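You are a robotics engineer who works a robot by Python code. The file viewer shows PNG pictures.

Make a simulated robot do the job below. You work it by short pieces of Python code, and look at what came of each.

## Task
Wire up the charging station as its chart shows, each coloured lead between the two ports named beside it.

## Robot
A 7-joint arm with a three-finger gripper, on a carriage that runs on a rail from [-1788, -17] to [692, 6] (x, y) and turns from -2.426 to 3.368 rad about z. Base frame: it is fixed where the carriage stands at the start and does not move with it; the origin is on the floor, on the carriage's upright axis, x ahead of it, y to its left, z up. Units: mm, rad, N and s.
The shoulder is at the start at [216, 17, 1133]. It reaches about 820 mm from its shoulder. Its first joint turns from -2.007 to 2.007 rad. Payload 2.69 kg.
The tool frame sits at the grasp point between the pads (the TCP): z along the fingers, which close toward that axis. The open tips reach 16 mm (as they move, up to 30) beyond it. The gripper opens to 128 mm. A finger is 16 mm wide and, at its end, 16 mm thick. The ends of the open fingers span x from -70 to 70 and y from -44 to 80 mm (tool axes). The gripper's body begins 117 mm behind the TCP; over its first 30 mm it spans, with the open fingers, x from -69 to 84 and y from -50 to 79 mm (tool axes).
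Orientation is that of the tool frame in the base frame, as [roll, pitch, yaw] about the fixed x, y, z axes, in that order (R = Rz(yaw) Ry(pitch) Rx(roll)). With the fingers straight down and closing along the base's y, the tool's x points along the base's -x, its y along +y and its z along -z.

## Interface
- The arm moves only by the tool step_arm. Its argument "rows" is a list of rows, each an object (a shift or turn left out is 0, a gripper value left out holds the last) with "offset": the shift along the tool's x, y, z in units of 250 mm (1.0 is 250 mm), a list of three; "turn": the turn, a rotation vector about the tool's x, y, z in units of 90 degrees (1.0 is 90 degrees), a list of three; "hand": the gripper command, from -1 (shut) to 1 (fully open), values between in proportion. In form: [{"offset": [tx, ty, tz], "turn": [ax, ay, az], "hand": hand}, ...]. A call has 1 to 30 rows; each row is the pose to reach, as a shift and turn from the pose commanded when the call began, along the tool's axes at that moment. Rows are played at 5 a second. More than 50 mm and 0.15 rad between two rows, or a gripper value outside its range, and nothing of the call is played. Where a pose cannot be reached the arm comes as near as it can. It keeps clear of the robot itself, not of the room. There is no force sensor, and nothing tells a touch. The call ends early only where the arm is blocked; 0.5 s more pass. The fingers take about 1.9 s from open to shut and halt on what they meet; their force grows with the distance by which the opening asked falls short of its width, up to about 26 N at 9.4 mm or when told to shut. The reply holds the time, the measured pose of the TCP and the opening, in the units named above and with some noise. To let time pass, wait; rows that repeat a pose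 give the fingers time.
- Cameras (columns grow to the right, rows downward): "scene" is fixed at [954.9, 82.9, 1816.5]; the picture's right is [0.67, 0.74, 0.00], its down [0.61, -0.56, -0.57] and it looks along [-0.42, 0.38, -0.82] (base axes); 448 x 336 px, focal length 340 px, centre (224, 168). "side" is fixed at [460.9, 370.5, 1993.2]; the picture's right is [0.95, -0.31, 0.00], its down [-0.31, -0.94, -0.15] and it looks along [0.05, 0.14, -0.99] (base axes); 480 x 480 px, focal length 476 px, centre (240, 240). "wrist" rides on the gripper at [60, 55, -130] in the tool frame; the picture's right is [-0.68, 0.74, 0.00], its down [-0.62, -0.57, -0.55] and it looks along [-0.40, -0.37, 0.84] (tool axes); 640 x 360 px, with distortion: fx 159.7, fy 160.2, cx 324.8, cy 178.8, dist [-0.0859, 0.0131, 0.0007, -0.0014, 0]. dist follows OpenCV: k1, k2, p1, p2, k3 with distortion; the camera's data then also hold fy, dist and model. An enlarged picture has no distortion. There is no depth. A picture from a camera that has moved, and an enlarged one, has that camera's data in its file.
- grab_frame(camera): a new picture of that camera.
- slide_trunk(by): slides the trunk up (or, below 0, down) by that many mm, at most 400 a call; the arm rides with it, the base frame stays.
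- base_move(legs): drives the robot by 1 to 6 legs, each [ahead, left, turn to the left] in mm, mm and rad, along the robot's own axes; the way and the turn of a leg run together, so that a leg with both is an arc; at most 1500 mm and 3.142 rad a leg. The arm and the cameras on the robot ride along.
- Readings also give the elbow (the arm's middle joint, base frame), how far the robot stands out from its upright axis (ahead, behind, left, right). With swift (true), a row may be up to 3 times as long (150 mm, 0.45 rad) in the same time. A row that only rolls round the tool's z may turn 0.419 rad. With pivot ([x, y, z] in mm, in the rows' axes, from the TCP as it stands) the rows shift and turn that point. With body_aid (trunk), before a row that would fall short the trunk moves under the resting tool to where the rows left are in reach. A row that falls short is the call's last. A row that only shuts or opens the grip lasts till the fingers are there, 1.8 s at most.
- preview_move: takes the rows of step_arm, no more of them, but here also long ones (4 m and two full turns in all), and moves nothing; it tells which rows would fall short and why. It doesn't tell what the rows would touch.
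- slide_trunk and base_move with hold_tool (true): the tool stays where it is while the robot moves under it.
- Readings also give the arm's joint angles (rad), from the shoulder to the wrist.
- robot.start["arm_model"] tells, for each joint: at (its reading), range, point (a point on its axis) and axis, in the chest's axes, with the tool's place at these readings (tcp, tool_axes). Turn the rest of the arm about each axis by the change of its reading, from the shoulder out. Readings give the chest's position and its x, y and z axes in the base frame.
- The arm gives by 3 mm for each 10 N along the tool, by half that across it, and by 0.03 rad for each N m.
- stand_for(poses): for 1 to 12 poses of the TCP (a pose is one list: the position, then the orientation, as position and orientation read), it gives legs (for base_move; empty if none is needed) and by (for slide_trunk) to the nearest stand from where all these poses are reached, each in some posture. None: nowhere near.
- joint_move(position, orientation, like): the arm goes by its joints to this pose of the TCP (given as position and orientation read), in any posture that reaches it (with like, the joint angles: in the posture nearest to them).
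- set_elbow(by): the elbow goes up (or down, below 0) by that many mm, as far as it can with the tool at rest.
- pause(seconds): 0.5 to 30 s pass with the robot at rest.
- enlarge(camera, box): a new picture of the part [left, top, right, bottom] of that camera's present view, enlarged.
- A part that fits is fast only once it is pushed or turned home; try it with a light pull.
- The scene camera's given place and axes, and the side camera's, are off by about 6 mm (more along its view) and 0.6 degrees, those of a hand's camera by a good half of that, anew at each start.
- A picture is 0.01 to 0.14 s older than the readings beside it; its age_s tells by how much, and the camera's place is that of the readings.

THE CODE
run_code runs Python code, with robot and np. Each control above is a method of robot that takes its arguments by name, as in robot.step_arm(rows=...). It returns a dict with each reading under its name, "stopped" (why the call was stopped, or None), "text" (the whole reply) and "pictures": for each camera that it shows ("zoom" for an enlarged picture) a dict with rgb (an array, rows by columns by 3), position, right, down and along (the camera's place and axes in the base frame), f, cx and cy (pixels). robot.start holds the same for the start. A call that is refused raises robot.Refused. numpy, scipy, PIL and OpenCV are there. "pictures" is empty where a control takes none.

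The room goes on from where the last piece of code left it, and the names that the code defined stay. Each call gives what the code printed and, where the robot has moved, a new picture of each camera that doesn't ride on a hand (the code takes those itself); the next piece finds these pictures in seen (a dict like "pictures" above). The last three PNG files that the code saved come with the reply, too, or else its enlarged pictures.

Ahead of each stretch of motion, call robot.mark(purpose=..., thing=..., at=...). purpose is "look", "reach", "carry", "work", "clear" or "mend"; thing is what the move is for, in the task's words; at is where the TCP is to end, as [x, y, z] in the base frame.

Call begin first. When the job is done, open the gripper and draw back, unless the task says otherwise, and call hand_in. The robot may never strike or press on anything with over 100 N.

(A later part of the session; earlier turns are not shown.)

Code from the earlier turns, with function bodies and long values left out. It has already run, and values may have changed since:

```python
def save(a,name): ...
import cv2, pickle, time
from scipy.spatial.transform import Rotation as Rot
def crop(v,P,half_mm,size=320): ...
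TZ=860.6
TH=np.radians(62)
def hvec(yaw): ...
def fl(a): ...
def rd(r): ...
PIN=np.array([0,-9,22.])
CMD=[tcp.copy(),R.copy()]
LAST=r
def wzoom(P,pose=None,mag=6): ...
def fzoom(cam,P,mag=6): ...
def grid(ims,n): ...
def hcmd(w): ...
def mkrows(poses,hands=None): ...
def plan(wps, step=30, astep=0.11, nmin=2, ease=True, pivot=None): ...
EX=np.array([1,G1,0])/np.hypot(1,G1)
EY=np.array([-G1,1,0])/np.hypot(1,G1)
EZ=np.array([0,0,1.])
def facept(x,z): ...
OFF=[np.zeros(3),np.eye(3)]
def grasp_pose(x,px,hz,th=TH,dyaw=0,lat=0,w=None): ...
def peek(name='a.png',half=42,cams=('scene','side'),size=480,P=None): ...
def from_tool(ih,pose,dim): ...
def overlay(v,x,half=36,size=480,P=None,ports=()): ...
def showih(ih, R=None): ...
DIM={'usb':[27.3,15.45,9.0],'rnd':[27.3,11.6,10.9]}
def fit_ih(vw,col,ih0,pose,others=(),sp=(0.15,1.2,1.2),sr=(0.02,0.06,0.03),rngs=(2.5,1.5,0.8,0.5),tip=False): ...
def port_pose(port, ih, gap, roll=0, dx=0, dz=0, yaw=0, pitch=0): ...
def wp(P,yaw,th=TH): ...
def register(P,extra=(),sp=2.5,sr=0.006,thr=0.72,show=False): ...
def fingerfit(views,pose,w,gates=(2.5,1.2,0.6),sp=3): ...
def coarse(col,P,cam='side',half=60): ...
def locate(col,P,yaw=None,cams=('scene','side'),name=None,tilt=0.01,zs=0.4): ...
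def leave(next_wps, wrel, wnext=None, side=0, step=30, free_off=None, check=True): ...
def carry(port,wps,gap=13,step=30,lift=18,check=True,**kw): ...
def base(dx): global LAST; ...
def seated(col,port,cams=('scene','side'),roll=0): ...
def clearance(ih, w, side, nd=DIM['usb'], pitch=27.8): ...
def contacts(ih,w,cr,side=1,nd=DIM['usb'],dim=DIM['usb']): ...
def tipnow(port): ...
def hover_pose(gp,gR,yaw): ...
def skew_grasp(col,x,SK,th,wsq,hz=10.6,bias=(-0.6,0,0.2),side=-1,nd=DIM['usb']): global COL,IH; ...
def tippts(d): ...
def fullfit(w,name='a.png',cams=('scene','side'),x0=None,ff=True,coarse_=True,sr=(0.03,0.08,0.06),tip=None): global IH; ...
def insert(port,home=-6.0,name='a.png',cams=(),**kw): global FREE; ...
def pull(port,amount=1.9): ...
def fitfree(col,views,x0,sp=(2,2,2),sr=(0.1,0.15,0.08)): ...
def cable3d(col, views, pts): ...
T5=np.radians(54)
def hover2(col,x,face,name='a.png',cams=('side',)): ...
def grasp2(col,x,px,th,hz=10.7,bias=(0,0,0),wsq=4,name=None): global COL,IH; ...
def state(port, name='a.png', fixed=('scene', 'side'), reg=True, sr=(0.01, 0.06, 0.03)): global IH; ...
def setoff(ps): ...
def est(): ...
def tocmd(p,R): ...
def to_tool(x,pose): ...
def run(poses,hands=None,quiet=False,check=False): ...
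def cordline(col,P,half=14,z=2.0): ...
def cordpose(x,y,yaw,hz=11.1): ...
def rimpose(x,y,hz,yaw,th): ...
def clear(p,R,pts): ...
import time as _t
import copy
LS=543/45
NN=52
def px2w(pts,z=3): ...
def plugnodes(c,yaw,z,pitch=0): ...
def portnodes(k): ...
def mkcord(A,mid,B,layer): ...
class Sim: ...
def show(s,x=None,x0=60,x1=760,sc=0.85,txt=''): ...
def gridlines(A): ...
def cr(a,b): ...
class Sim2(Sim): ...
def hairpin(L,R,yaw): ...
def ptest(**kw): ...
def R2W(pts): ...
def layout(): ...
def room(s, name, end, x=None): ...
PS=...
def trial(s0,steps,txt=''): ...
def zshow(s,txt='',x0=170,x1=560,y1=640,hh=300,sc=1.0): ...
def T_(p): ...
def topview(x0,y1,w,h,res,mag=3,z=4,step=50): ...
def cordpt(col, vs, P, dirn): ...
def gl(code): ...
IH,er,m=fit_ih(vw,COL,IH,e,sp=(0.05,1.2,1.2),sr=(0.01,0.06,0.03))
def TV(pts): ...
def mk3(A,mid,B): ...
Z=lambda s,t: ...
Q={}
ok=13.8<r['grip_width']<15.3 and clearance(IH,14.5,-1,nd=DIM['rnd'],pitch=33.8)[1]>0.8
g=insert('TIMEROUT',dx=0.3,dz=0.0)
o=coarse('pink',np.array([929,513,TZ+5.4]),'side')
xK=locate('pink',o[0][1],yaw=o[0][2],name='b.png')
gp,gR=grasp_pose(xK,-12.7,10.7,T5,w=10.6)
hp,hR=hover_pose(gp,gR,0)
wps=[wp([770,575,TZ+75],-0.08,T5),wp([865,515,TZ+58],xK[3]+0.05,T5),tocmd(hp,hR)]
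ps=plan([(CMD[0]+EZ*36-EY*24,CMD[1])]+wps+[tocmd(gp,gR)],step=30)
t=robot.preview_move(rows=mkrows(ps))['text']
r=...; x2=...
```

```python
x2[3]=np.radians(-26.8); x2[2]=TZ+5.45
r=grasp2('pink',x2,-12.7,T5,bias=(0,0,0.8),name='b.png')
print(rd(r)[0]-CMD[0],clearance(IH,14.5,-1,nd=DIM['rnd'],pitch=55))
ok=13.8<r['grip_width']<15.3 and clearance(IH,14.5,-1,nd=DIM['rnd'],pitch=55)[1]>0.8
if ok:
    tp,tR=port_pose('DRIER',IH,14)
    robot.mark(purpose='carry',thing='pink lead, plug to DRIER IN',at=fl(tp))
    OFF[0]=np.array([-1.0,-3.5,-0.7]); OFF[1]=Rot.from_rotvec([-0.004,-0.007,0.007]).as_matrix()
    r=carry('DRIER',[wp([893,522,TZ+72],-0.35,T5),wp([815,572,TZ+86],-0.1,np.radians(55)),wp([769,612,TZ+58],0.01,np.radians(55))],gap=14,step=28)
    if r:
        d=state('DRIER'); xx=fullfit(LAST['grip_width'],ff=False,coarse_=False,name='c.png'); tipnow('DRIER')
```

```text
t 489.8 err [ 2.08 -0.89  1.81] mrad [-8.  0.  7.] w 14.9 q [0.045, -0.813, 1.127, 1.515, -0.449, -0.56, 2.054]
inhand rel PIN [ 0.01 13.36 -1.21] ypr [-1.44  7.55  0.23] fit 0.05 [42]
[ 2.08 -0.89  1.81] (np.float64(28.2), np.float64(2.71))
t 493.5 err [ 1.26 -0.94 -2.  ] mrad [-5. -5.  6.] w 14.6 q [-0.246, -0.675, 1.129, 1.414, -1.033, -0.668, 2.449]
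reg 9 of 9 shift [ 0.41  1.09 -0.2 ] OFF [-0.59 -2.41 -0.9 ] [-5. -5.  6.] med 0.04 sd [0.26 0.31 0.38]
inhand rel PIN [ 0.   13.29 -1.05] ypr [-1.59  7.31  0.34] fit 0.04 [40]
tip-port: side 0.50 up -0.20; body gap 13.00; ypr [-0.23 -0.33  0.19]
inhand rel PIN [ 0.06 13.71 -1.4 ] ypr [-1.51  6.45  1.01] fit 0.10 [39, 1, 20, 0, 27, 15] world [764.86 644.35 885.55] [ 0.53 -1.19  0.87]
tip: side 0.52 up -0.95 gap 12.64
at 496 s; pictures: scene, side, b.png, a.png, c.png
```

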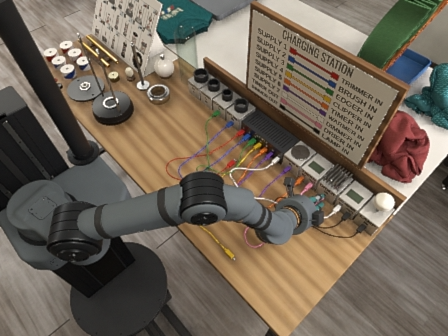

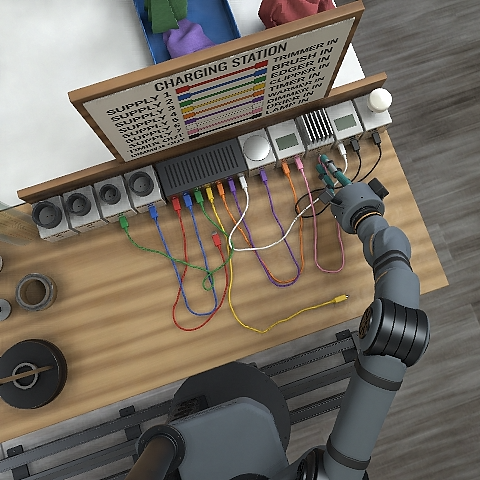

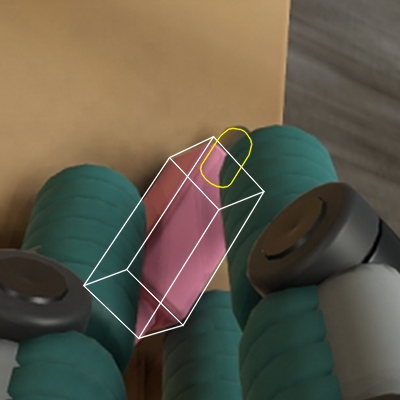

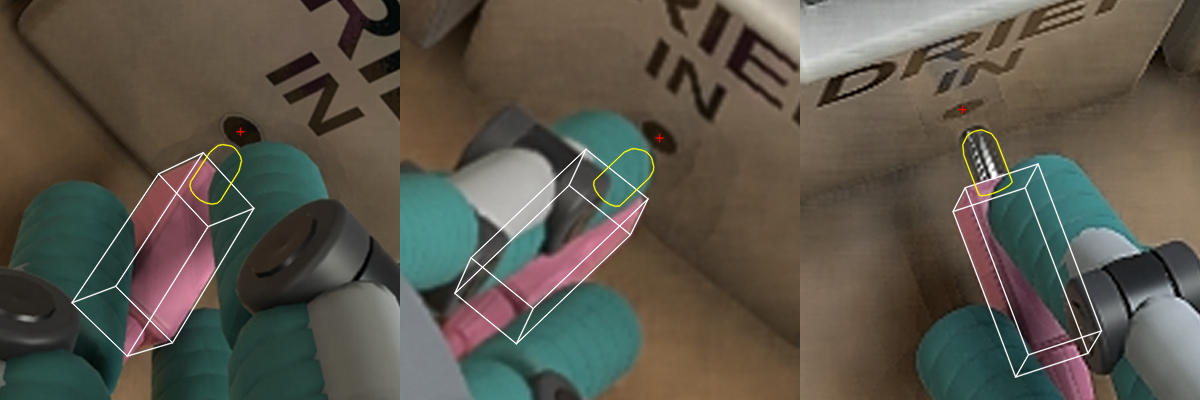

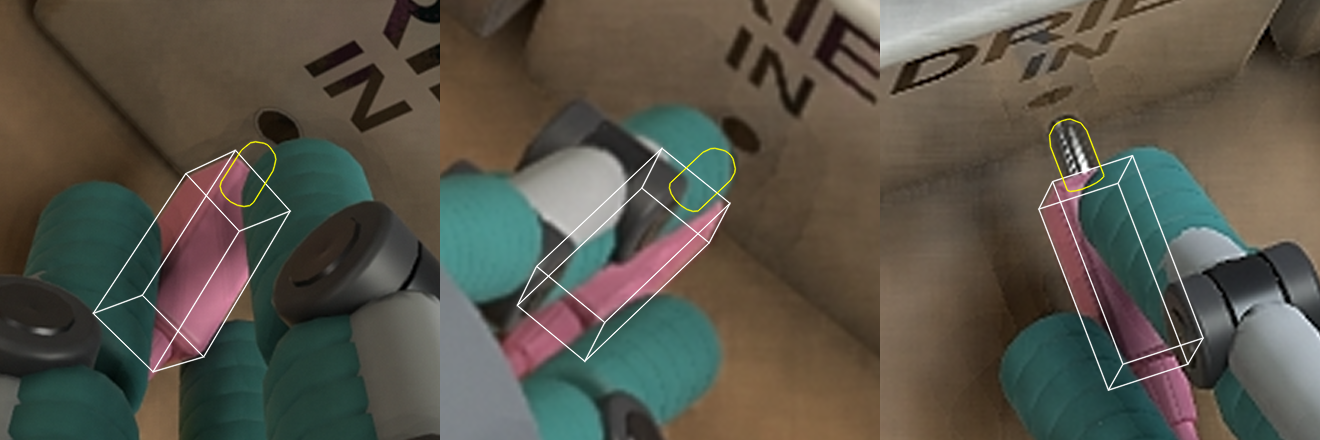

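```python
g=insert('DRIER',dx=-0.1,dz=-0.45)
print('gap',g)
if g is not False and g<0.9:
    pull('DRIER'); state('DRIER',name='b.png',reg=False,sr=(0.02,0.1,0.05))
```

```text
t 497.0 err [ 1.6  -5.38 -0.99] mrad [-9. -6.  2.] w 14.6 q [-0.246, -0.688, 1.143, 1.396, -0.991, -0.667, 2.407]
reg 8 of 8 shift [ 0.25 -2.74 -0.14] OFF [-0.34 -5.16 -1.05] [-7. -5.  5.] med 0.06 sd [0.24 0.33 0.39]
inhand rel PIN [ 0.   13.38 -1.12] ypr [-2.04  6.86  1.35] fit 0.04 [38]
tip-port: side 0.27 up -0.16; body gap 6.07; ypr [-0.54  0.36  0.31]
t 499.1 err [ 2.81 -7.98 -1.09] mrad [-16.  -6.   1.] w 14.6 q [-0.272, -0.663, 1.15, 1.372, -1.021, -0.651, 2.436]
reg 7 of 7 shift [ 0.42 -0.23  0.27] OFF [ 0.11 -8.08 -0.78] [-7. -4.  4.] med 0.05 sd [0.22 0.36 0.39]
inhand rel PIN [-0.   13.46 -1.36] ypr [-0.89  7.22  1.47] fit 0.04 [39]
tip-port: side 0.31 up -0.04; body gap -0.04; ypr [0.5  0.67 0.62]
gap -0.03927392087553194
t 501.6 err [ 2.52 -0.6  -1.49] mrad [ -7. -11.  -1.] w 14.6 q [-0.255, -0.684, 1.148, 1.386, -0.981, -0.66, 2.402]
reg 7 of 7 shift [-0.12 -0.36 -0.08] OFF [-0.1  -0.87 -0.86] [-7. -5.  3.] med 0.05 sd [0.22 0.36 0.39]
hand came back 0.36 mm under the pull
inhand rel PIN [ 0.   13.41 -1.35] ypr [-0.89  7.58  1.62] fit 0.03 [42]
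tip-port: side 0.23 up 0.04; body gap 0.37; ypr [0.49 1.03 0.68]
at 503 s; pictures: scene, side, a.png, b.png
```

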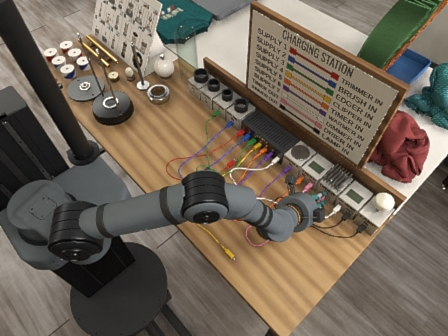

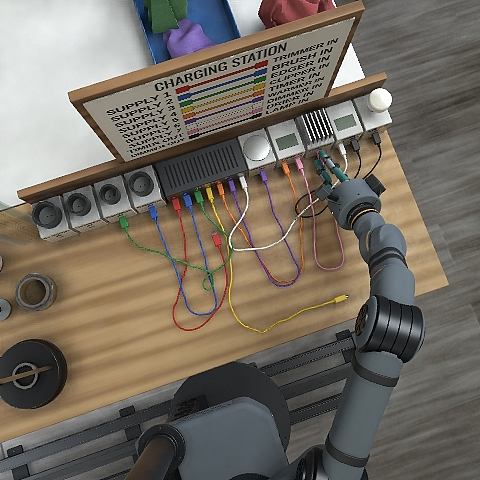

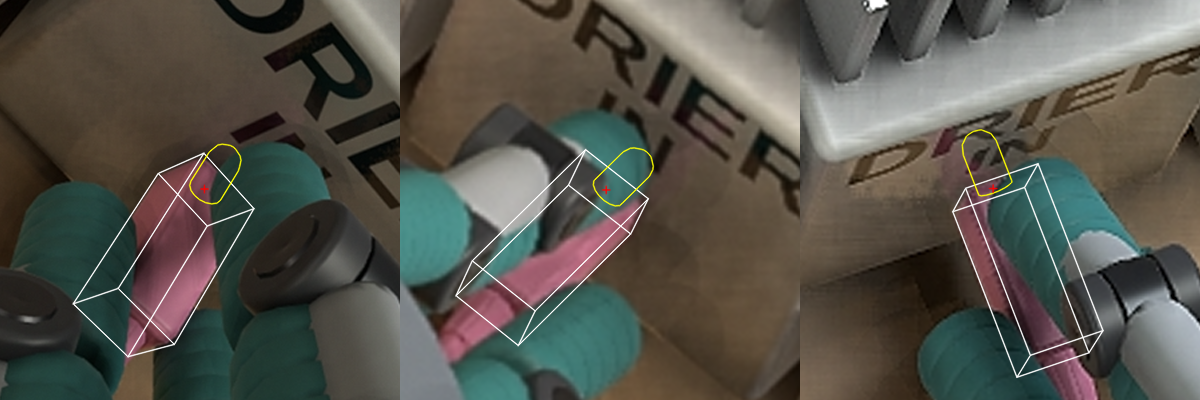

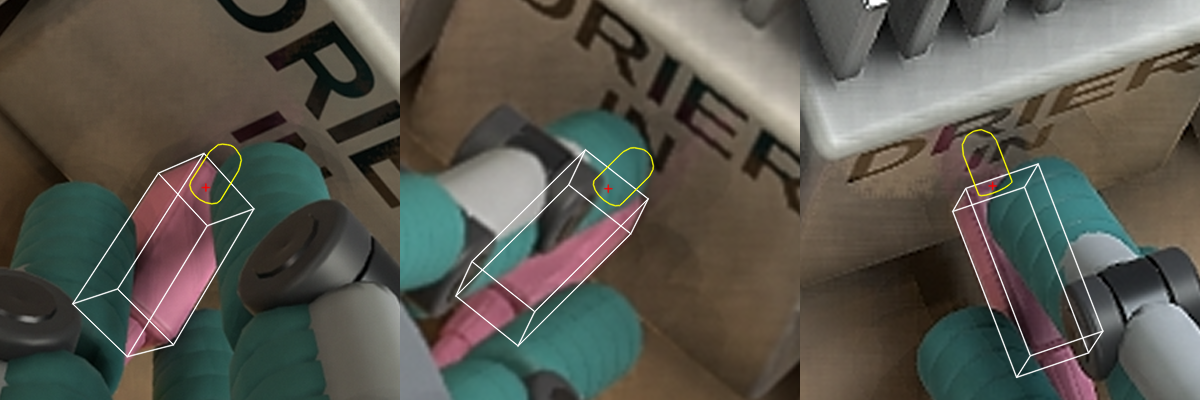

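```python
save(topview(230,660,360,380,1/3,mag=2.1),'a.png')
v=fzoom('side',[465,520,TZ+8],6); v2=fzoom('scene',[450,520,TZ+8],6)
save(grid([crop(v,np.array([465,520,TZ+8]),85,700)['rgb'],crop(v2,np.array([450,520,TZ+8]),110,700)['rgb']],2),'b.png')
xR=locate('red',np.array([464,545,866]),yaw=0.0,name='c.png')
```

```text
red at [464.67 545.35 865.25] ypr [ 2.58 -0.09  0.02] fit 0.07 [96, 94]
at 507 s; pictures: a.png, b.png, c.png
```

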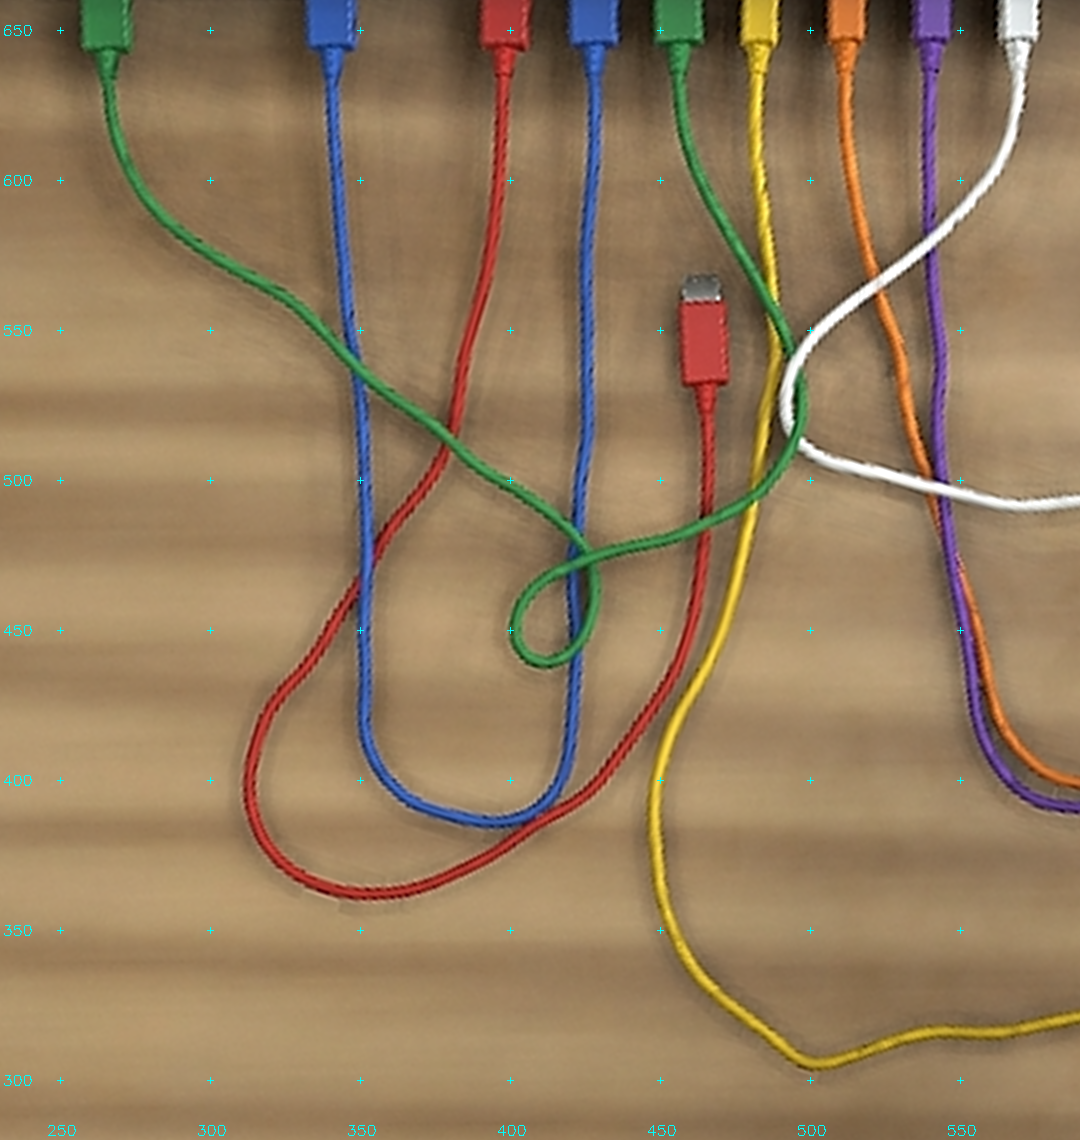

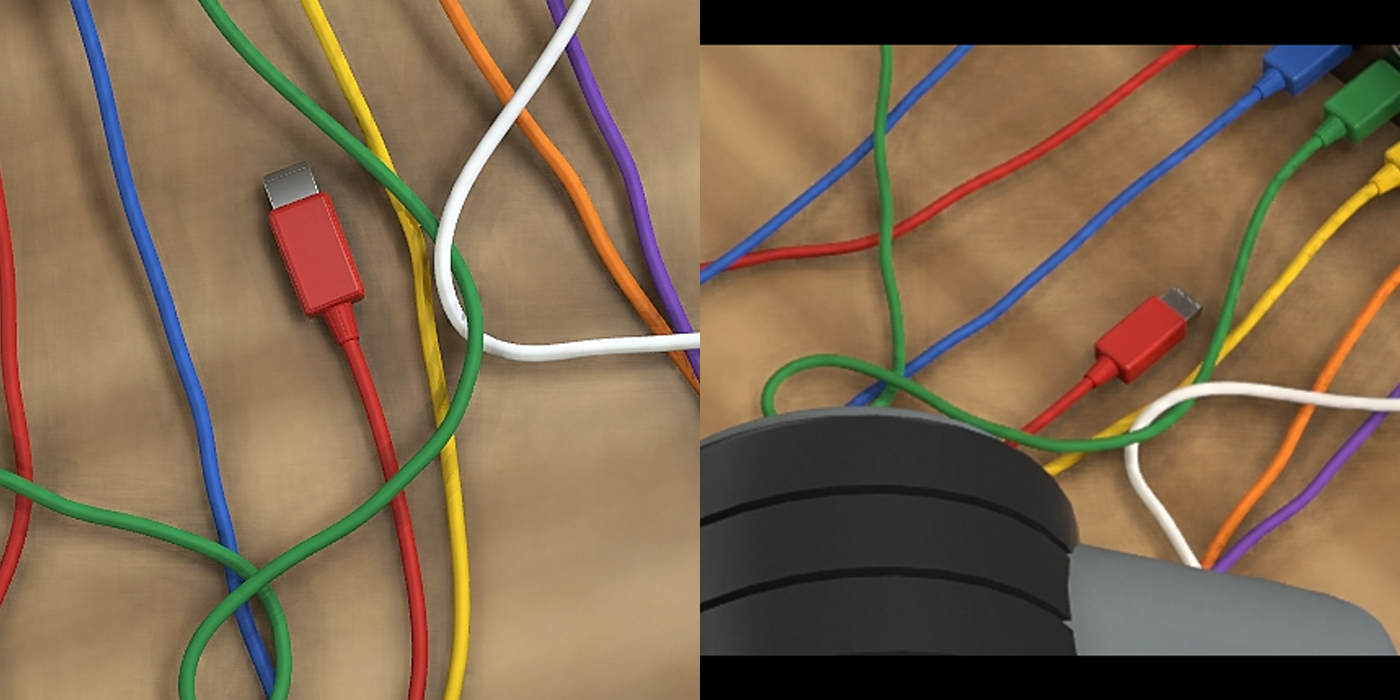

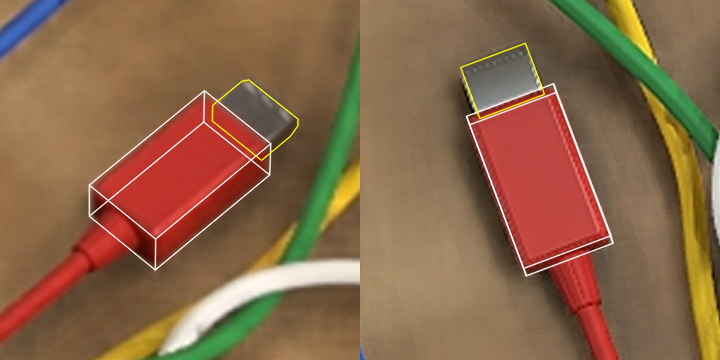

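```python
vs=[fzoom('side',[480,545,TZ+8],6),fzoom('scene',[480,545,TZ+8],6)]
for y_ in (585,575,565,545,535,525,515): print(y_,'yellow',cordpt('yellow',vs,[487,y_,TZ+10],[1,0,0]),'green',cordpt('green',vs,[np.interp(y_,[515,535,557,585],[496,496,488,470]),y_,TZ+15],[1,0,0]))
C6={}
C6['green']=mk3(portnodes('S3'),[(465,595,22),(478,572,19),(488,557,16),(496,535,14),(497,520,19),(485,497,20),(465,485,20),(440,478,22),(422,473,28),(406,464,40),(401,450,45),(410,439,36),(424,445,20),(428,462,11),(424,477,9),(405,494,9),(380,514,11),(352,533,14),(328,558,14),(295,578,16),(272,600,21)],portnodes('EDGER'))
C6['white']=mk3(portnodes('DIMIN'),[(812,602,22),(795,583,18),(750,560,14),(700,542,10),(660,520,9),(620,494,9),(575,491,6),(545,497,9),(520,503,9),(497,511,10),(491,525,16),(497,543,21),(515,560,22),(540,580,21),(562,601,22)],portnodes('S7'))
C6['yellow']=mk3(portnodes('S4'),[(484,595,19),(488,555,10),(485,520,4),(481,490,2),(470,445,2),(452,412,2),(448,385,2),(456,345,2),(480,319,2),(503,306,2),(545,316,2),(600,322,2)],plugnodes((699,322),-1.57,5.4))
C6['red']=mk3(portnodes('S1'),[(396,590,18),(384,540,9),(378,505,4),(355,475,2),(338,448,2),(319,422,2),(313,395,2),(327,370,2),(355,362,2),(395,374,2),(430,401,2),(456,440,2),(464,475,2)],plugnodes((464.7,545.4),0.045,5.4))
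C6['blue']=mk3(portnodes('BRUSH'),[(343,590,18),(350,530,9),(352,475,6.2),(352,420,2),(362,396,2),(390,386,2),(414,393,2),(421,430,2),(423,500,4),(426,570,14)],portnodes('S2'))
FX6=[('red',0),('blue',0),('blue',1),('yellow',0),('green',0),('green',1),('white',1),('white',0)]
S3_=[]
for kw in PS:
    s=Sim2(C6,FX6,**kw); s.go(0.8,damp=300); s.go(0.3,damp=30); S3_.append(s)
Z=lambda s,t:zshow(s,t,x0=90,x1=720,y1=650,hh=370,sc=0.62)
ims=[]; t0=_t.time()
pr={'a':[[445,540,110,0.1],[300,555,140,0.1]],'b':[[450,520,150,0.1],[330,480,190,0.2],[210,540,130,0.1]]}
YL=('yellow',1,[[660,340,90,-1.3],[450,400,150,-0.3],[220,500,150,0.2],[130,605,60,0.1]],'CLIPPER')
for j,s0 in enumerate(S3_):
    for k,w in pr.items():
        s,_=trial(s0,[('red',1,w+[[197,610,60,0]],'TRIMMER')]); Q['r',k,j]=s; ims.append(Z(s,'red '+k)); print(k,j,room(s,'yellow',1))
        s,_=trial(s,[YL]); ims.append(Z(s,'yellow')); 
        print('   stretch',[round(float(np.linalg.norm(np.diff(s.x[i*NN:(i+1)*NN],axis=0),axis=1).max()/LS-1)*6000*LS) for i in range(s.n)])
save(grid(ims,4),'a.png'); print(_t.time()-t0)
```

```text
585 yellow [484.4 584.4  13.3] green [470.  584.6  16.9]
575 yellow [484.7 575.1   9.2] green [476. 575.  15.]
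565 yellow [484.5 564.3  13.8] green [481.9 565.3  13.1]
545 yellow [489.9 544.7  11.8] green [492.  545.4  12.7]
535 yellow None green [496.6 535.3  12.7]
525 yellow None green [496.8 525.3  12.8]
515 yellow [487.3 515.4   7.2] green [495.6 515.1  14.4]
length 559; length 541; length 534; length 536; length 535; a 0 (20.0, 5.6, [701, 323], -84)
   stretch [152, 172, 84, 75, 97]
b 0 (20.0, 5.6, [701, 323], -84)
   stretch [146, 166, 111, 155, 92]
a 1 (20.0, 5.6, [701, 323], -84)
   stretch [281, 281, 259, 5, 134]
b 1 (20.0, 5.6, [701, 323], -84)
   stretch [268, 278, 253, 5, 120]
a 2 (20.0, 5.8, [702, 323], -84)
   stretch [185, 207, 218, 137, 146]
b 2 (20.0, 5.8, [702, 323], -84)
   stretch [172, 180, 223, 138, 112]
68.71427774429321
at 509 s; pictures: a.png
```

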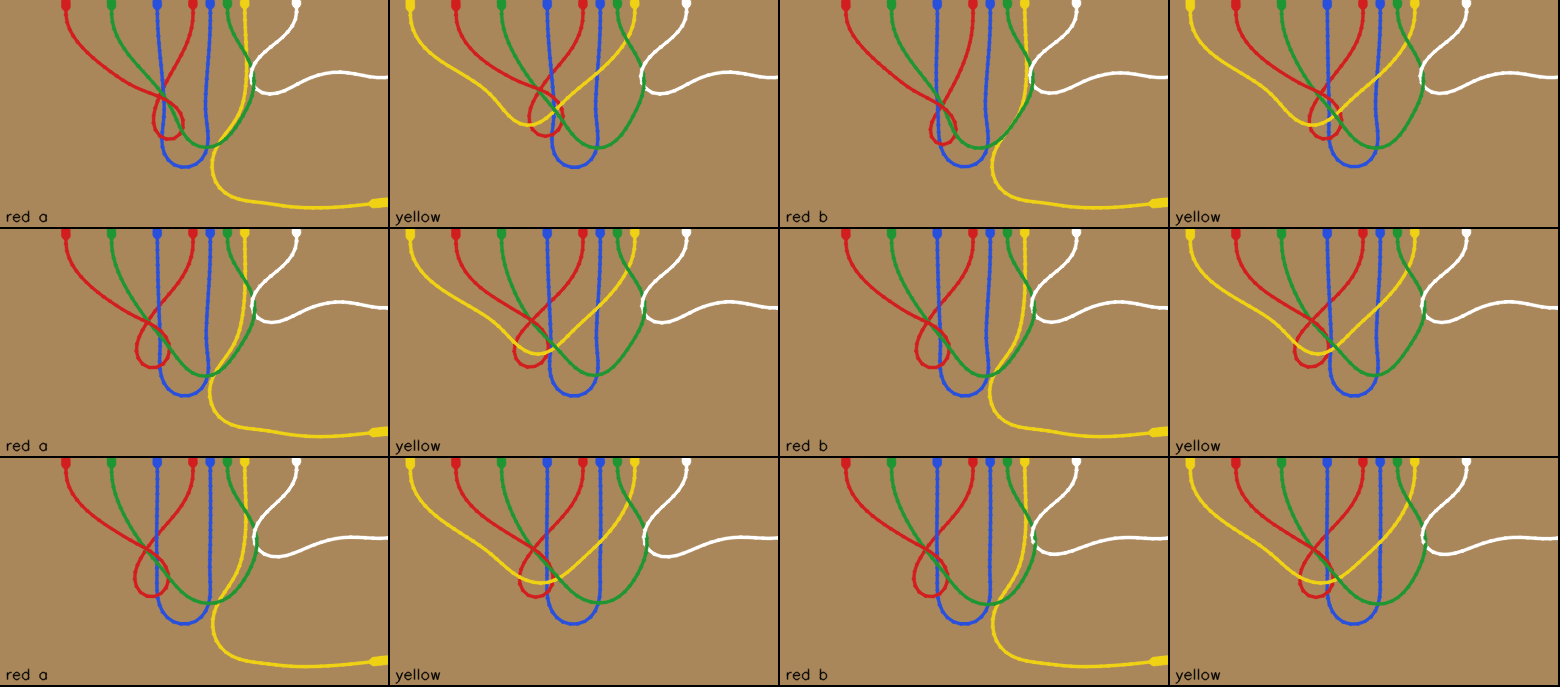

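```python
gp,gR=grasp_pose(xR,-10,9.3,TH)
robot.mark(purpose='reach',thing='red lead, plug for TRIMMER IN',at=fl(gp))
OFF[0]=np.array([-0.5,-2.0,-0.8]); OFF[1]=Rot.from_rotvec([-0.004,-0.006,0.005]).as_matrix()
r=leave([wp([754,566,TZ+70],0.04,TH)],20,24.5,step=26)
r=base(-300); time.sleep(0.3)
p,R=rd(LAST); print('reading-CMD',p-CMD[0],Rot.from_matrix(R@CMD[1].T).as_rotvec(),LAST['robot x, y, heading'],LAST['grip_width'])
OFF[0]=p-CMD[0]+np.array([-1,-1,0]); OFF[1]=np.eye(3)
register(facept(400,886),sp=4,sr=0.012); e=est(); fv=[fzoom(c,e[0]+e[1]@[0,0,20]) for c in ('scene','side')]
y,m=fingerfit(fv,e,LAST['grip_width'],sp=1.0); setoff([e[0]+y,e[1]]); e=est(); print('fingers',y,m,'PIN at',e[0]+e[1]@PIN-[0,0,TZ])
seated('pink','DRIER'); seated('pink','TIMEROUT'); seated('white','DIMIN')
vw=wzoom(xR[:3],e,4); save(grid([overlay(v,xR,60,480,P=xR[:3]) for v in [vw]+fv],3),'a.png')
```

```text
t 511.8 err [ 0.09 -1.41  0.83] mrad [-10.  -5.   4.] w 24.3 q [0.054, -0.944, 1.005, 1.688, -0.73, -0.902, 2.227]
base [0.9 2.5 0. ] read-pred [-6.63  2.39 -0.57] t 514.2
reading-CMD [-3.31  1.19 -0.29] [-0.01 -0.01  0.01] [0.9, 2.5, 0.002] 24.3
reg 9 of 9 shift [ 0.98 -2.07  0.43] OFF [-3.34 -1.88  0.14] [-1. -4. 15.] med 0.04 sd [0.73 0.74 1.29]
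fingers [-0.43  0.19  0.33] [107, 193] PIN at [451.39 562.06  71.04]
DRIER pink front: side 0.07 up -0.29 gap 0.13 ypr [-0.1   1.41 -0.45] fit 0.07 [90, 90]
TIMEROUT pink front: side 0.27 up -0.11 gap 0.02 ypr [ 1.96 -0.14 -0.08] fit 0.08 [90, 91]
DIMIN white front: side 0.01 up 0.14 gap -0.05 ypr [-0.78  0.33 -1.56] fit 0.09 [90, 92]
at 514 s; pictures: scene, side, a.png
```

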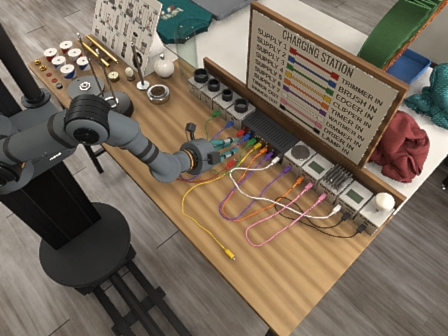

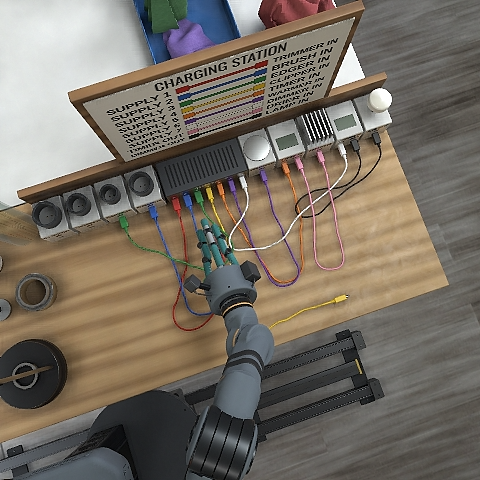

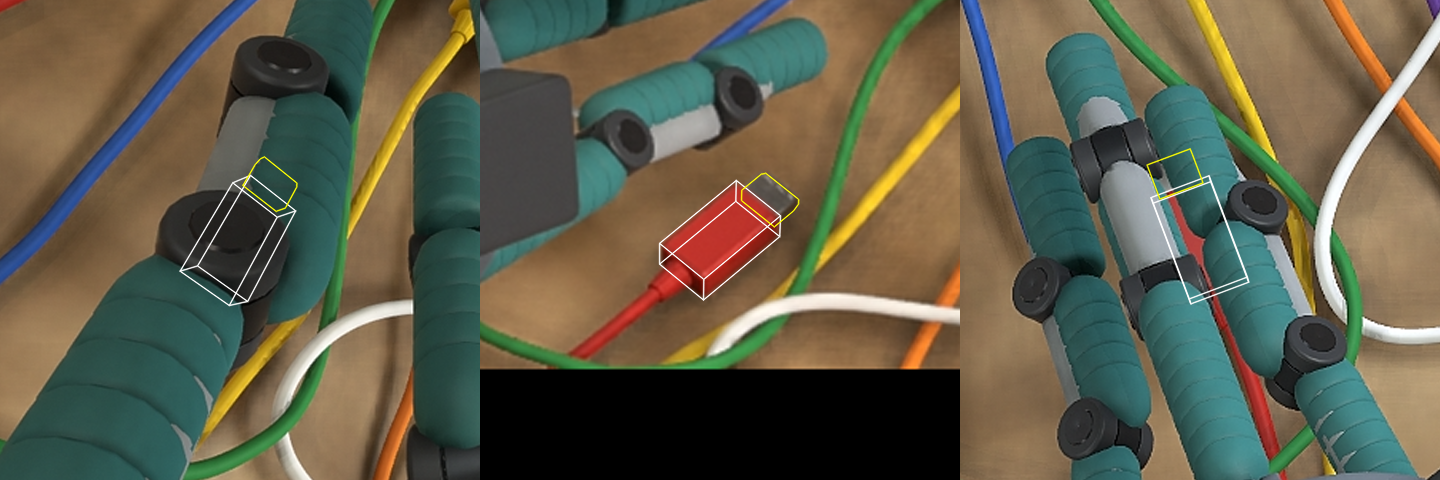

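```python
OFF[0]=OFF[0]+[-0.6,-0.3,0]
hh_=hvec(xR[3]); rr_=np.cross(hh_,EZ)
def PP(lat,al,z): return wp(np.r_[(xR[:3]+rr_*lat+hh_*al)[:2],TZ+z],xR[3],TH)
pts=[(-12,17.5,58),(-12,18,40),(-12,18,27),(-11,18,21),(-7,18,19.3),(-2.5,17.5,18.6),(0.3,16,16.5),(0.5,13,13.3),(0.3,7,12),(0.1,-1,11.7),(0,-7.5,11.6),(0,-10,11.6)]
r=run([PP(*p_) for p_ in pts],[hcmd(26)]*len(pts)); time.sleep(0.4)
x2=hover2('red',xR,facept(440,886),name='a.png',cams=('scene','side'))
e=est(); Pn=e[0]+e[1]@PIN; print('PIN at',Pn-[0,0,TZ],'lat',(Pn-x2[:3])@np.cross(hvec(x2[3]),EZ),'along',(Pn-x2[:3])@hvec(x2[3])); vs=peek('b.png',half=40)
```

```text
t 517.5 err [-1.27  1.14 -0.6 ] mrad [-5. -5. 14.] w 25.4 q [0.079, -0.901, 1.173, 1.632, -0.695, -1.005, 2.152]
reg 11 of 11 shift [2.64 0.68 0.05] OFF [-1.73 -1.3   0.53] [-1. -3. 13.] med 0.06 sd [0.74 0.48 0.85]
fingers [-0.28 -0.   -0.07] [90, 209]
red at [465.14 545.38 865.22] ypr [ 2.13 -0.65  1.42] fit 0.10 [61, 36, 22]
PIN at [467.5  536.04  11.58] lat 2.008999156891021 along -9.41590800727164
at 518 s; pictures: scene, side, a.png, b.png
```

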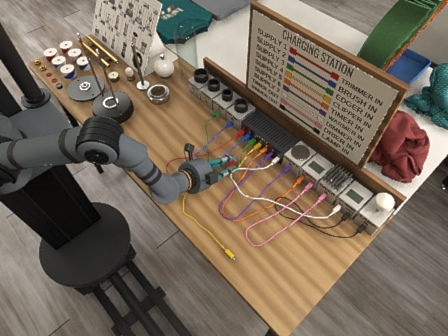

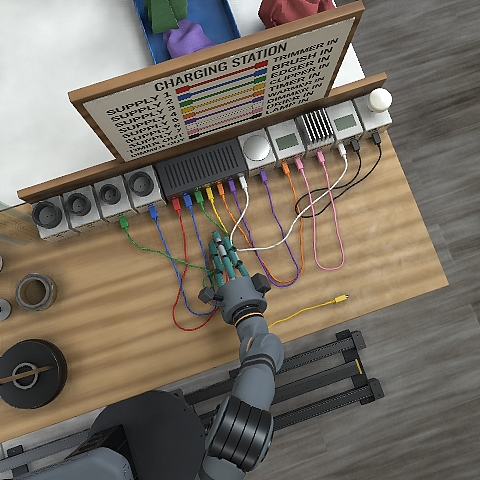

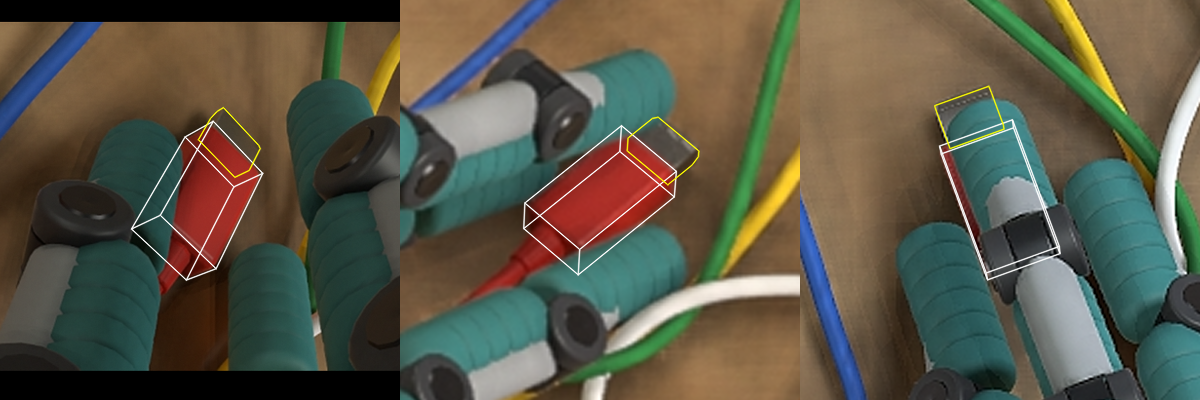

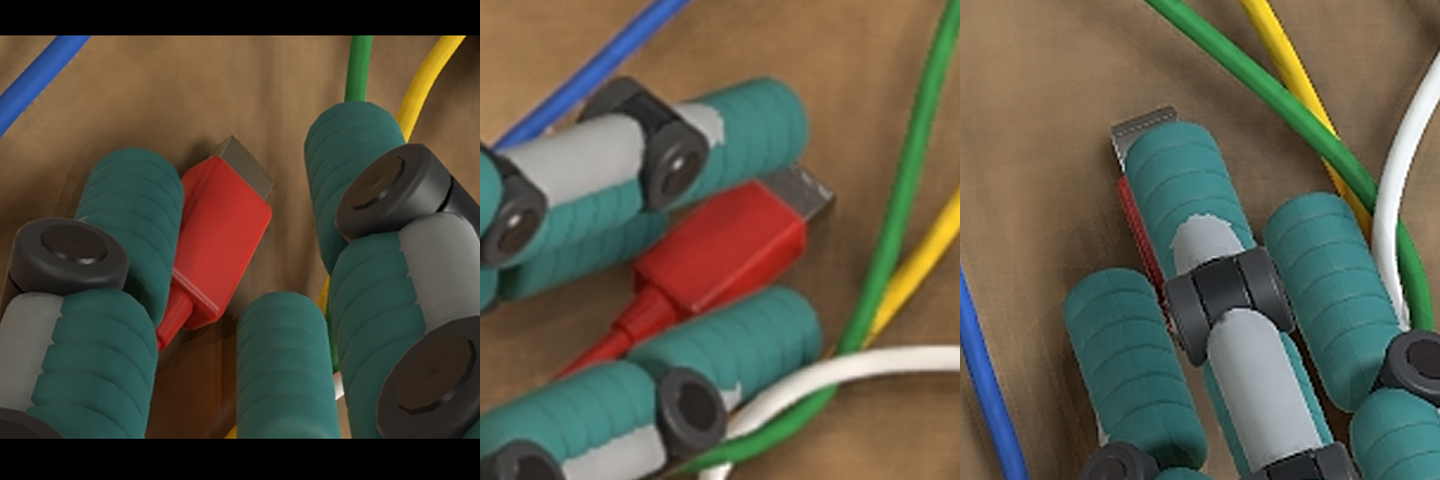

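```python
p=CMD[0]+np.array([-2.3,-0.8,-2.3]); R=CMD[1].copy(); OFF[0]=OFF[0]+[0.3,0,0]
r=run([(p+EZ*0.9,R),(p,R),(p,R),(p,R)],[None,None,hcmd(9.3),hcmd(9.3)]); time.sleep(0.3)
COL='red'; x=x2.copy(); x[4:6]=0; d=DIM['usb']
e=est(); IH=to_tool(x,e); IH=(np.array([0,IH[0][1],IH[0][2]]),IH[1]); vw=wzoom(e[0]+e[1]@IH[0],e)
IH,er,m=fit_ih(vw,COL,IH,e,sp=(0.15,1.2,1.2)); print(showih(IH),'fit %.2f'%er,m)
print(clearance(IH,19.2,1,pitch=73)); contacts(IH,r['grip_width'],0.6)
save(grid([overlay(v,from_tool(IH,e,d),34,440) for v in [vw,fzoom('scene',x[:3]),fzoom('side',x[:3])]],3),'a.png')
```

```text
t 523.7 err [-2.67 -1.96  1.5 ] mrad [-10.  -4.  12.] w 19.1 q [0.084, -0.906, 1.173, 1.642, -0.688, -1.009, 2.143]
inhand rel PIN [-0.04 11.07 -5.01] ypr [-1.19  0.31  0.2 ] fit 0.04 [59]
(np.float64(41.8), np.float64(2.32))
  cr 0.6 R centre [ 15.45 -10.62   5.32] dist -0.40 at [ 7.72 -4.21  1.87] n [-1.  0.  0.] to neighbour -1.50
  cr 0.6 L centre [-14.94 -11.25   5.22] dist -0.73 at [-7.72 -8.79  3.63] n [ 1.   -0.   -0.04] to neighbour 27.05
at 525 s; pictures: scene, side, a.png
```

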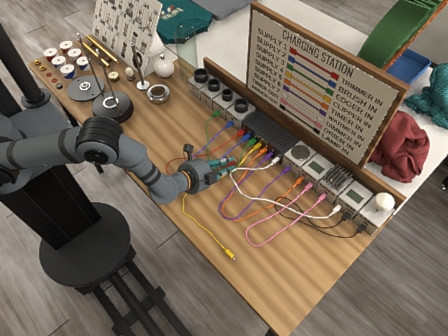

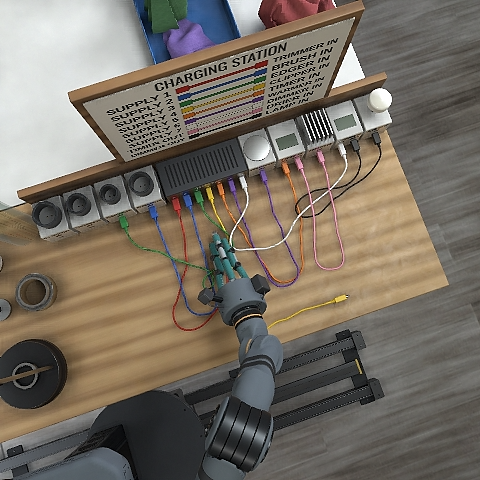

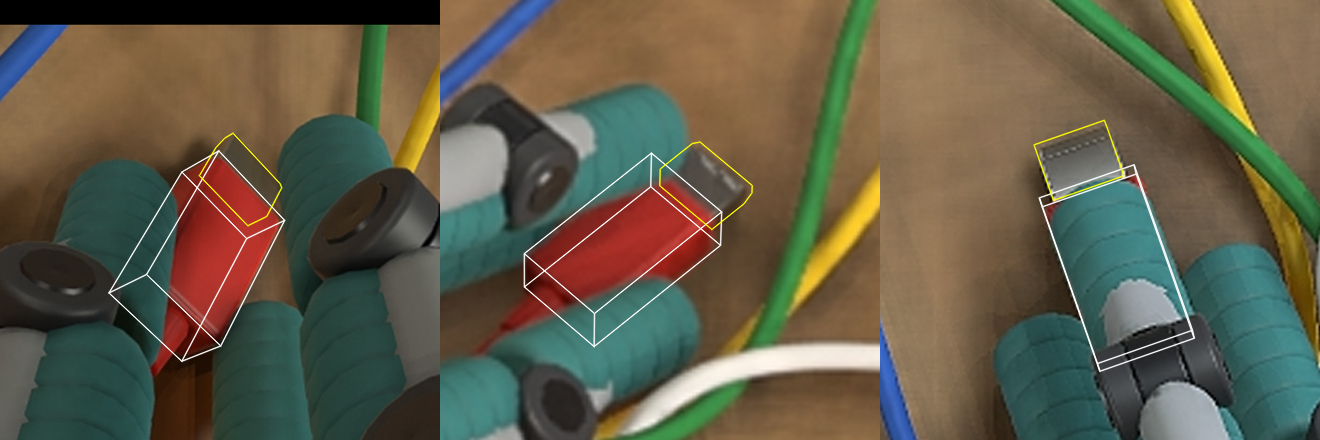

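```python
ims=[]; t0=_t.time()
pr={'a':[[445,545,100,0.1],[300,565,120,0.1]],'b':[[450,520,150,0.1],[330,480,190,0.2],[210,540,130,0.1]],'c':[[455,545,150,0.1],[350,550,210,0.1],[215,575,130,0.1]]}
for key in [('a',0),('a',2),('c',0)]:
    for k,w in pr.items():
        s=copy.deepcopy(Q[key]); o=s.move('red',1,w+[[197,610,60,0]],'TRIMMER',snaps=30)
        T=[round(max(float(np.linalg.norm(np.diff(x[i*NN:(i+1)*NN],axis=0),axis=1).max()/LS-1) for x in o)*6000*LS) for i in range(s.n)]
        ims.append(Z(s,'red '+k)); print(key,k,dict(zip(s.names,T))); Q['rr',key,k]=s
save(grid(ims,3),'a.png'); print(_t.time()-t0)
```

```text
('a', 0) a {'green': 263, 'white': 320, 'yellow': 100, 'red': 557, 'blue': 73, 'purple': 45}
('a', 0) b {'green': 284, 'white': 311, 'yellow': 108, 'red': 600, 'blue': 56, 'purple': 30}
('a', 0) c {'green': 260, 'white': 313, 'yellow': 103, 'red': 528, 'blue': 50, 'purple': 38}
('a', 2) a {'green': 345, 'white': 404, 'yellow': 126, 'red': 460, 'blue': 96, 'purple': 128}
('a', 2) b {'green': 342, 'white': 399, 'yellow': 97, 'red': 475, 'blue': 73, 'purple': 125}
('a', 2) c {'green': 346, 'white': 400, 'yellow': 86, 'red': 469, 'blue': 40, 'purple': 138}
('c', 0) a {'green': 263, 'white': 317, 'yellow': 106, 'red': 556, 'blue': 73, 'purple': 68}
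('c', 0) b {'green': 283, 'white': 309, 'yellow': 105, 'red': 598, 'blue': 57, 'purple': 33}
('c', 0) c {'green': 261, 'white': 311, 'yellow': 111, 'red': 530, 'blue': 50, 'purple': 50}
44.46490430831909
at 525 s; pictures: a.png
```

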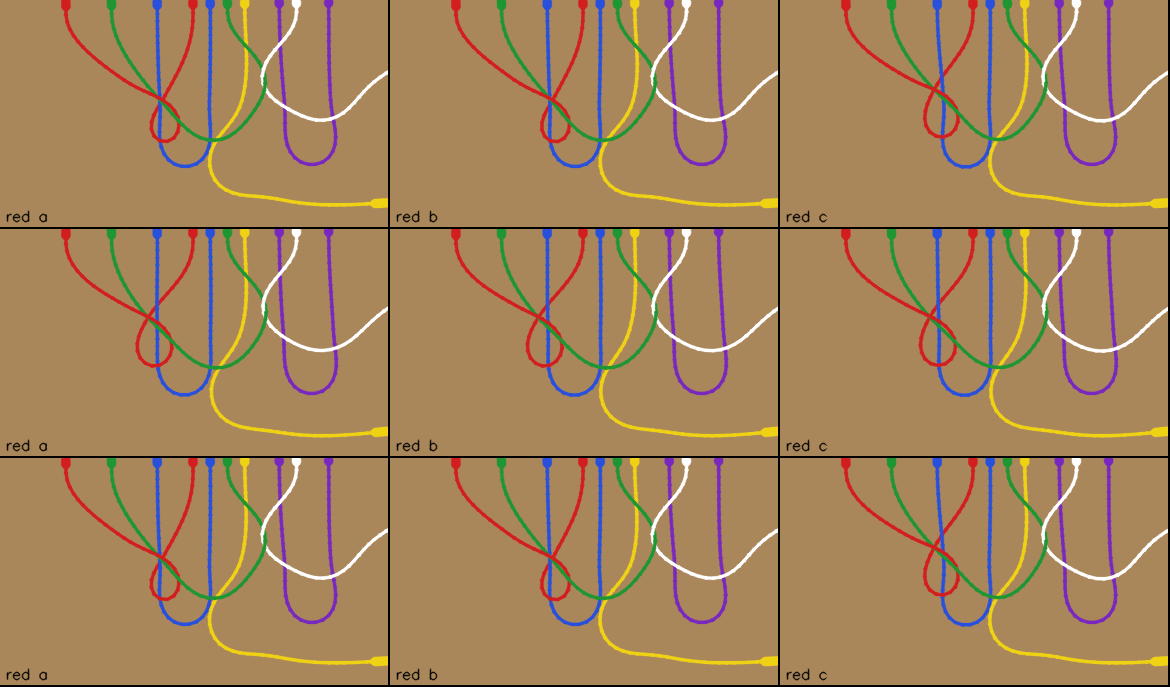

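```python
tp,tR=port_pose('TRIMMER',IH,14)
robot.mark(purpose='carry',thing='red lead, plug to TRIMMER IN',at=fl(tp))
p,R=CMD[0].copy(),CMD[1].copy()
ps=plan([(p+EZ*18-EX*3,R),wp([445,535,TZ+120],0.06,TH),wp([370,542,TZ+165],0.08,np.radians(63)),wp([290,555,TZ+150],0.08,np.radians(63))],step=26)
t=robot.preview_move(rows=mkrows(ps))['text']; print(t,len(ps))
if 'every row' in t:
    r=run(ps); time.sleep(0.6); save(topview(130,660,480,400,0.45,mag=1.7),'a.png')
    v=fzoom('scene',[390,490,TZ+50],3.2); save(cv2.resize(v['rgb'],(1008,756),interpolation=cv2.INTER_CUBIC),'b.png')
```

```text
every row is in reach 13
t 527.7 err [-2.04 -1.94 -1.05] mrad [-14.  -7.  14.] w 19.1 q [0.127, -1.395, 0.66, 2.096, -0.278, -0.859, 1.998]
at 529 s; pictures: scene, side, a.png, b.png
```

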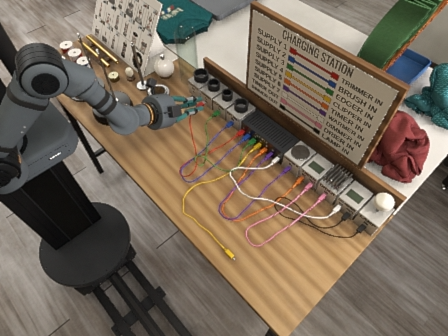

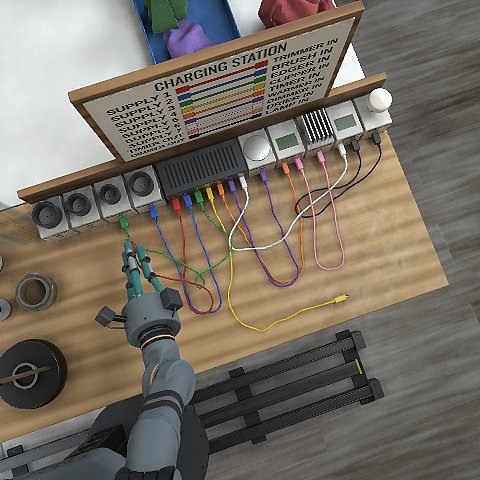

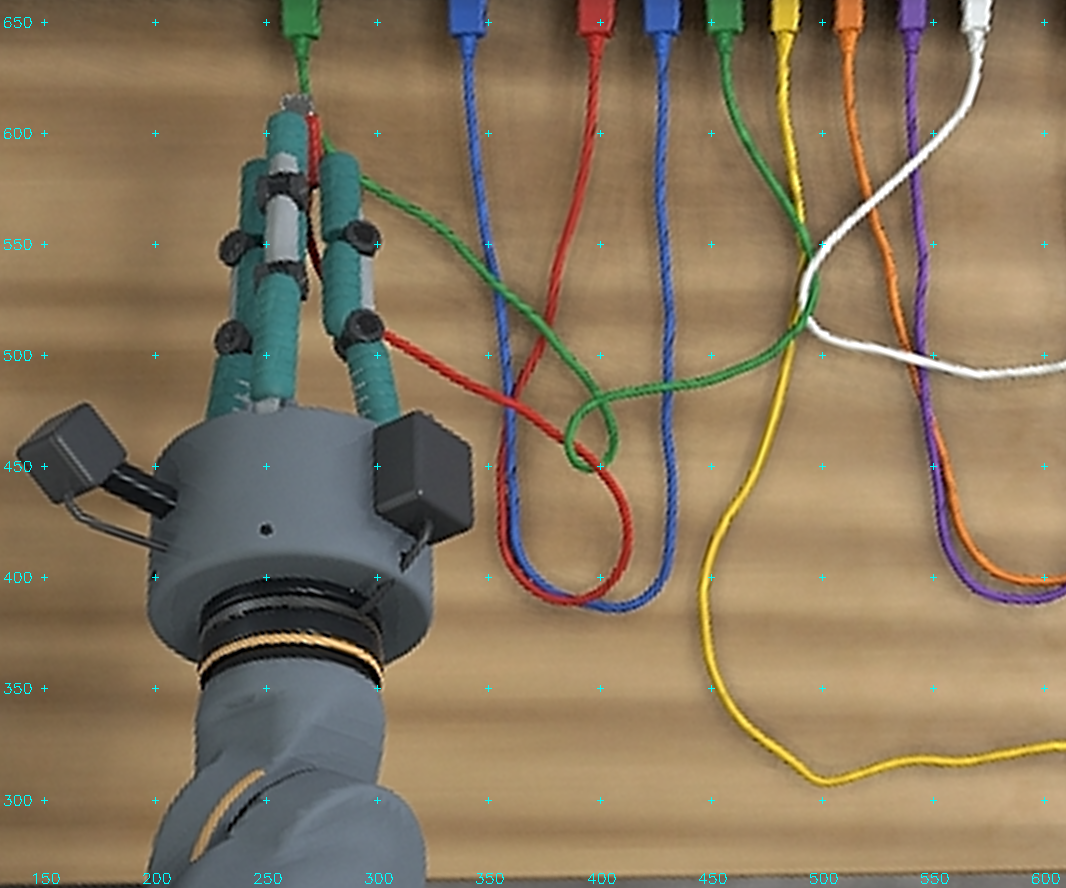

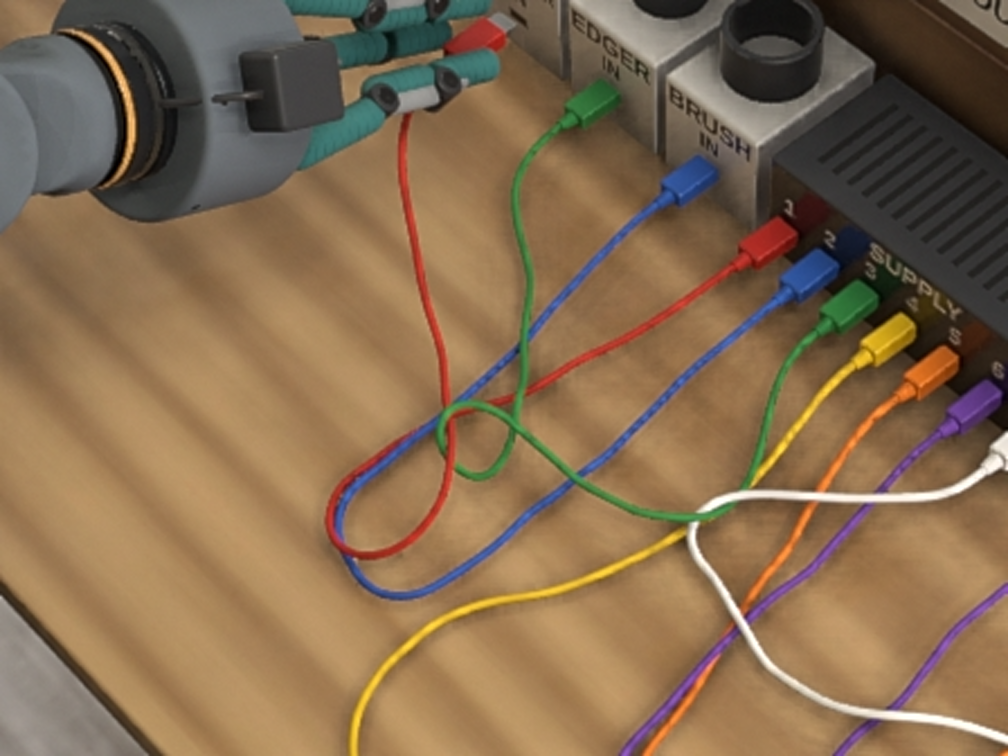

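```python
OFF[0]=np.array([-0.5,-4.0,-1.0]); OFF[1]=Rot.from_rotvec([-0.003,-0.005,0.014]).as_matrix()
r=carry('TRIMMER',[wp([235,575,TZ+115],0.05,np.radians(63)),wp([199,608,TZ+60],0.02,TH)],gap=14,step=26,lift=0)
if r:
    d=state('TRIMMER',sr=(0.02,0.08,0.08)); save(topview(130,660,480,400,0.45,mag=1.7),'b.png')
    IH0=IH; xx=fullfit(LAST['grip_width'],ff=False,coarse_=False,name='c.png'); tipnow('TRIMMER')
```

```text
t 533.8 err [-2.93 -5.36 -1.87] mrad [-3. -5. 15.] w 19.1 q [-0.058, -1.548, 1.066, 1.855, 0.276, -0.998, 1.833]
reg 9 of 9 shift [-1.36 -3.31  0.64] OFF [-1.86 -7.31 -0.36] [-5. -2. 16.] med 0.07 sd [0.31 0.37 0.4 ]
inhand rel PIN [-0.   11.46 -5.07] ypr [-1.72 -0.87  0.2 ] fit 0.05 [53]
tip-port: side -1.34 up 0.03; body gap 16.95; ypr [-0.4  -1.27  0.15]
inhand rel PIN [ 0.11 11.75 -5.39] ypr [-0.84 -0.01  0.41] fit 0.12 [54, 55, 26] world [194.26 633.62 886.25] [ 1.15 -0.42  0.37]
tip: side -1.57 up 0.05 gap 16.65
at 536 s; pictures: scene, side, a.png, b.png, c.png
```

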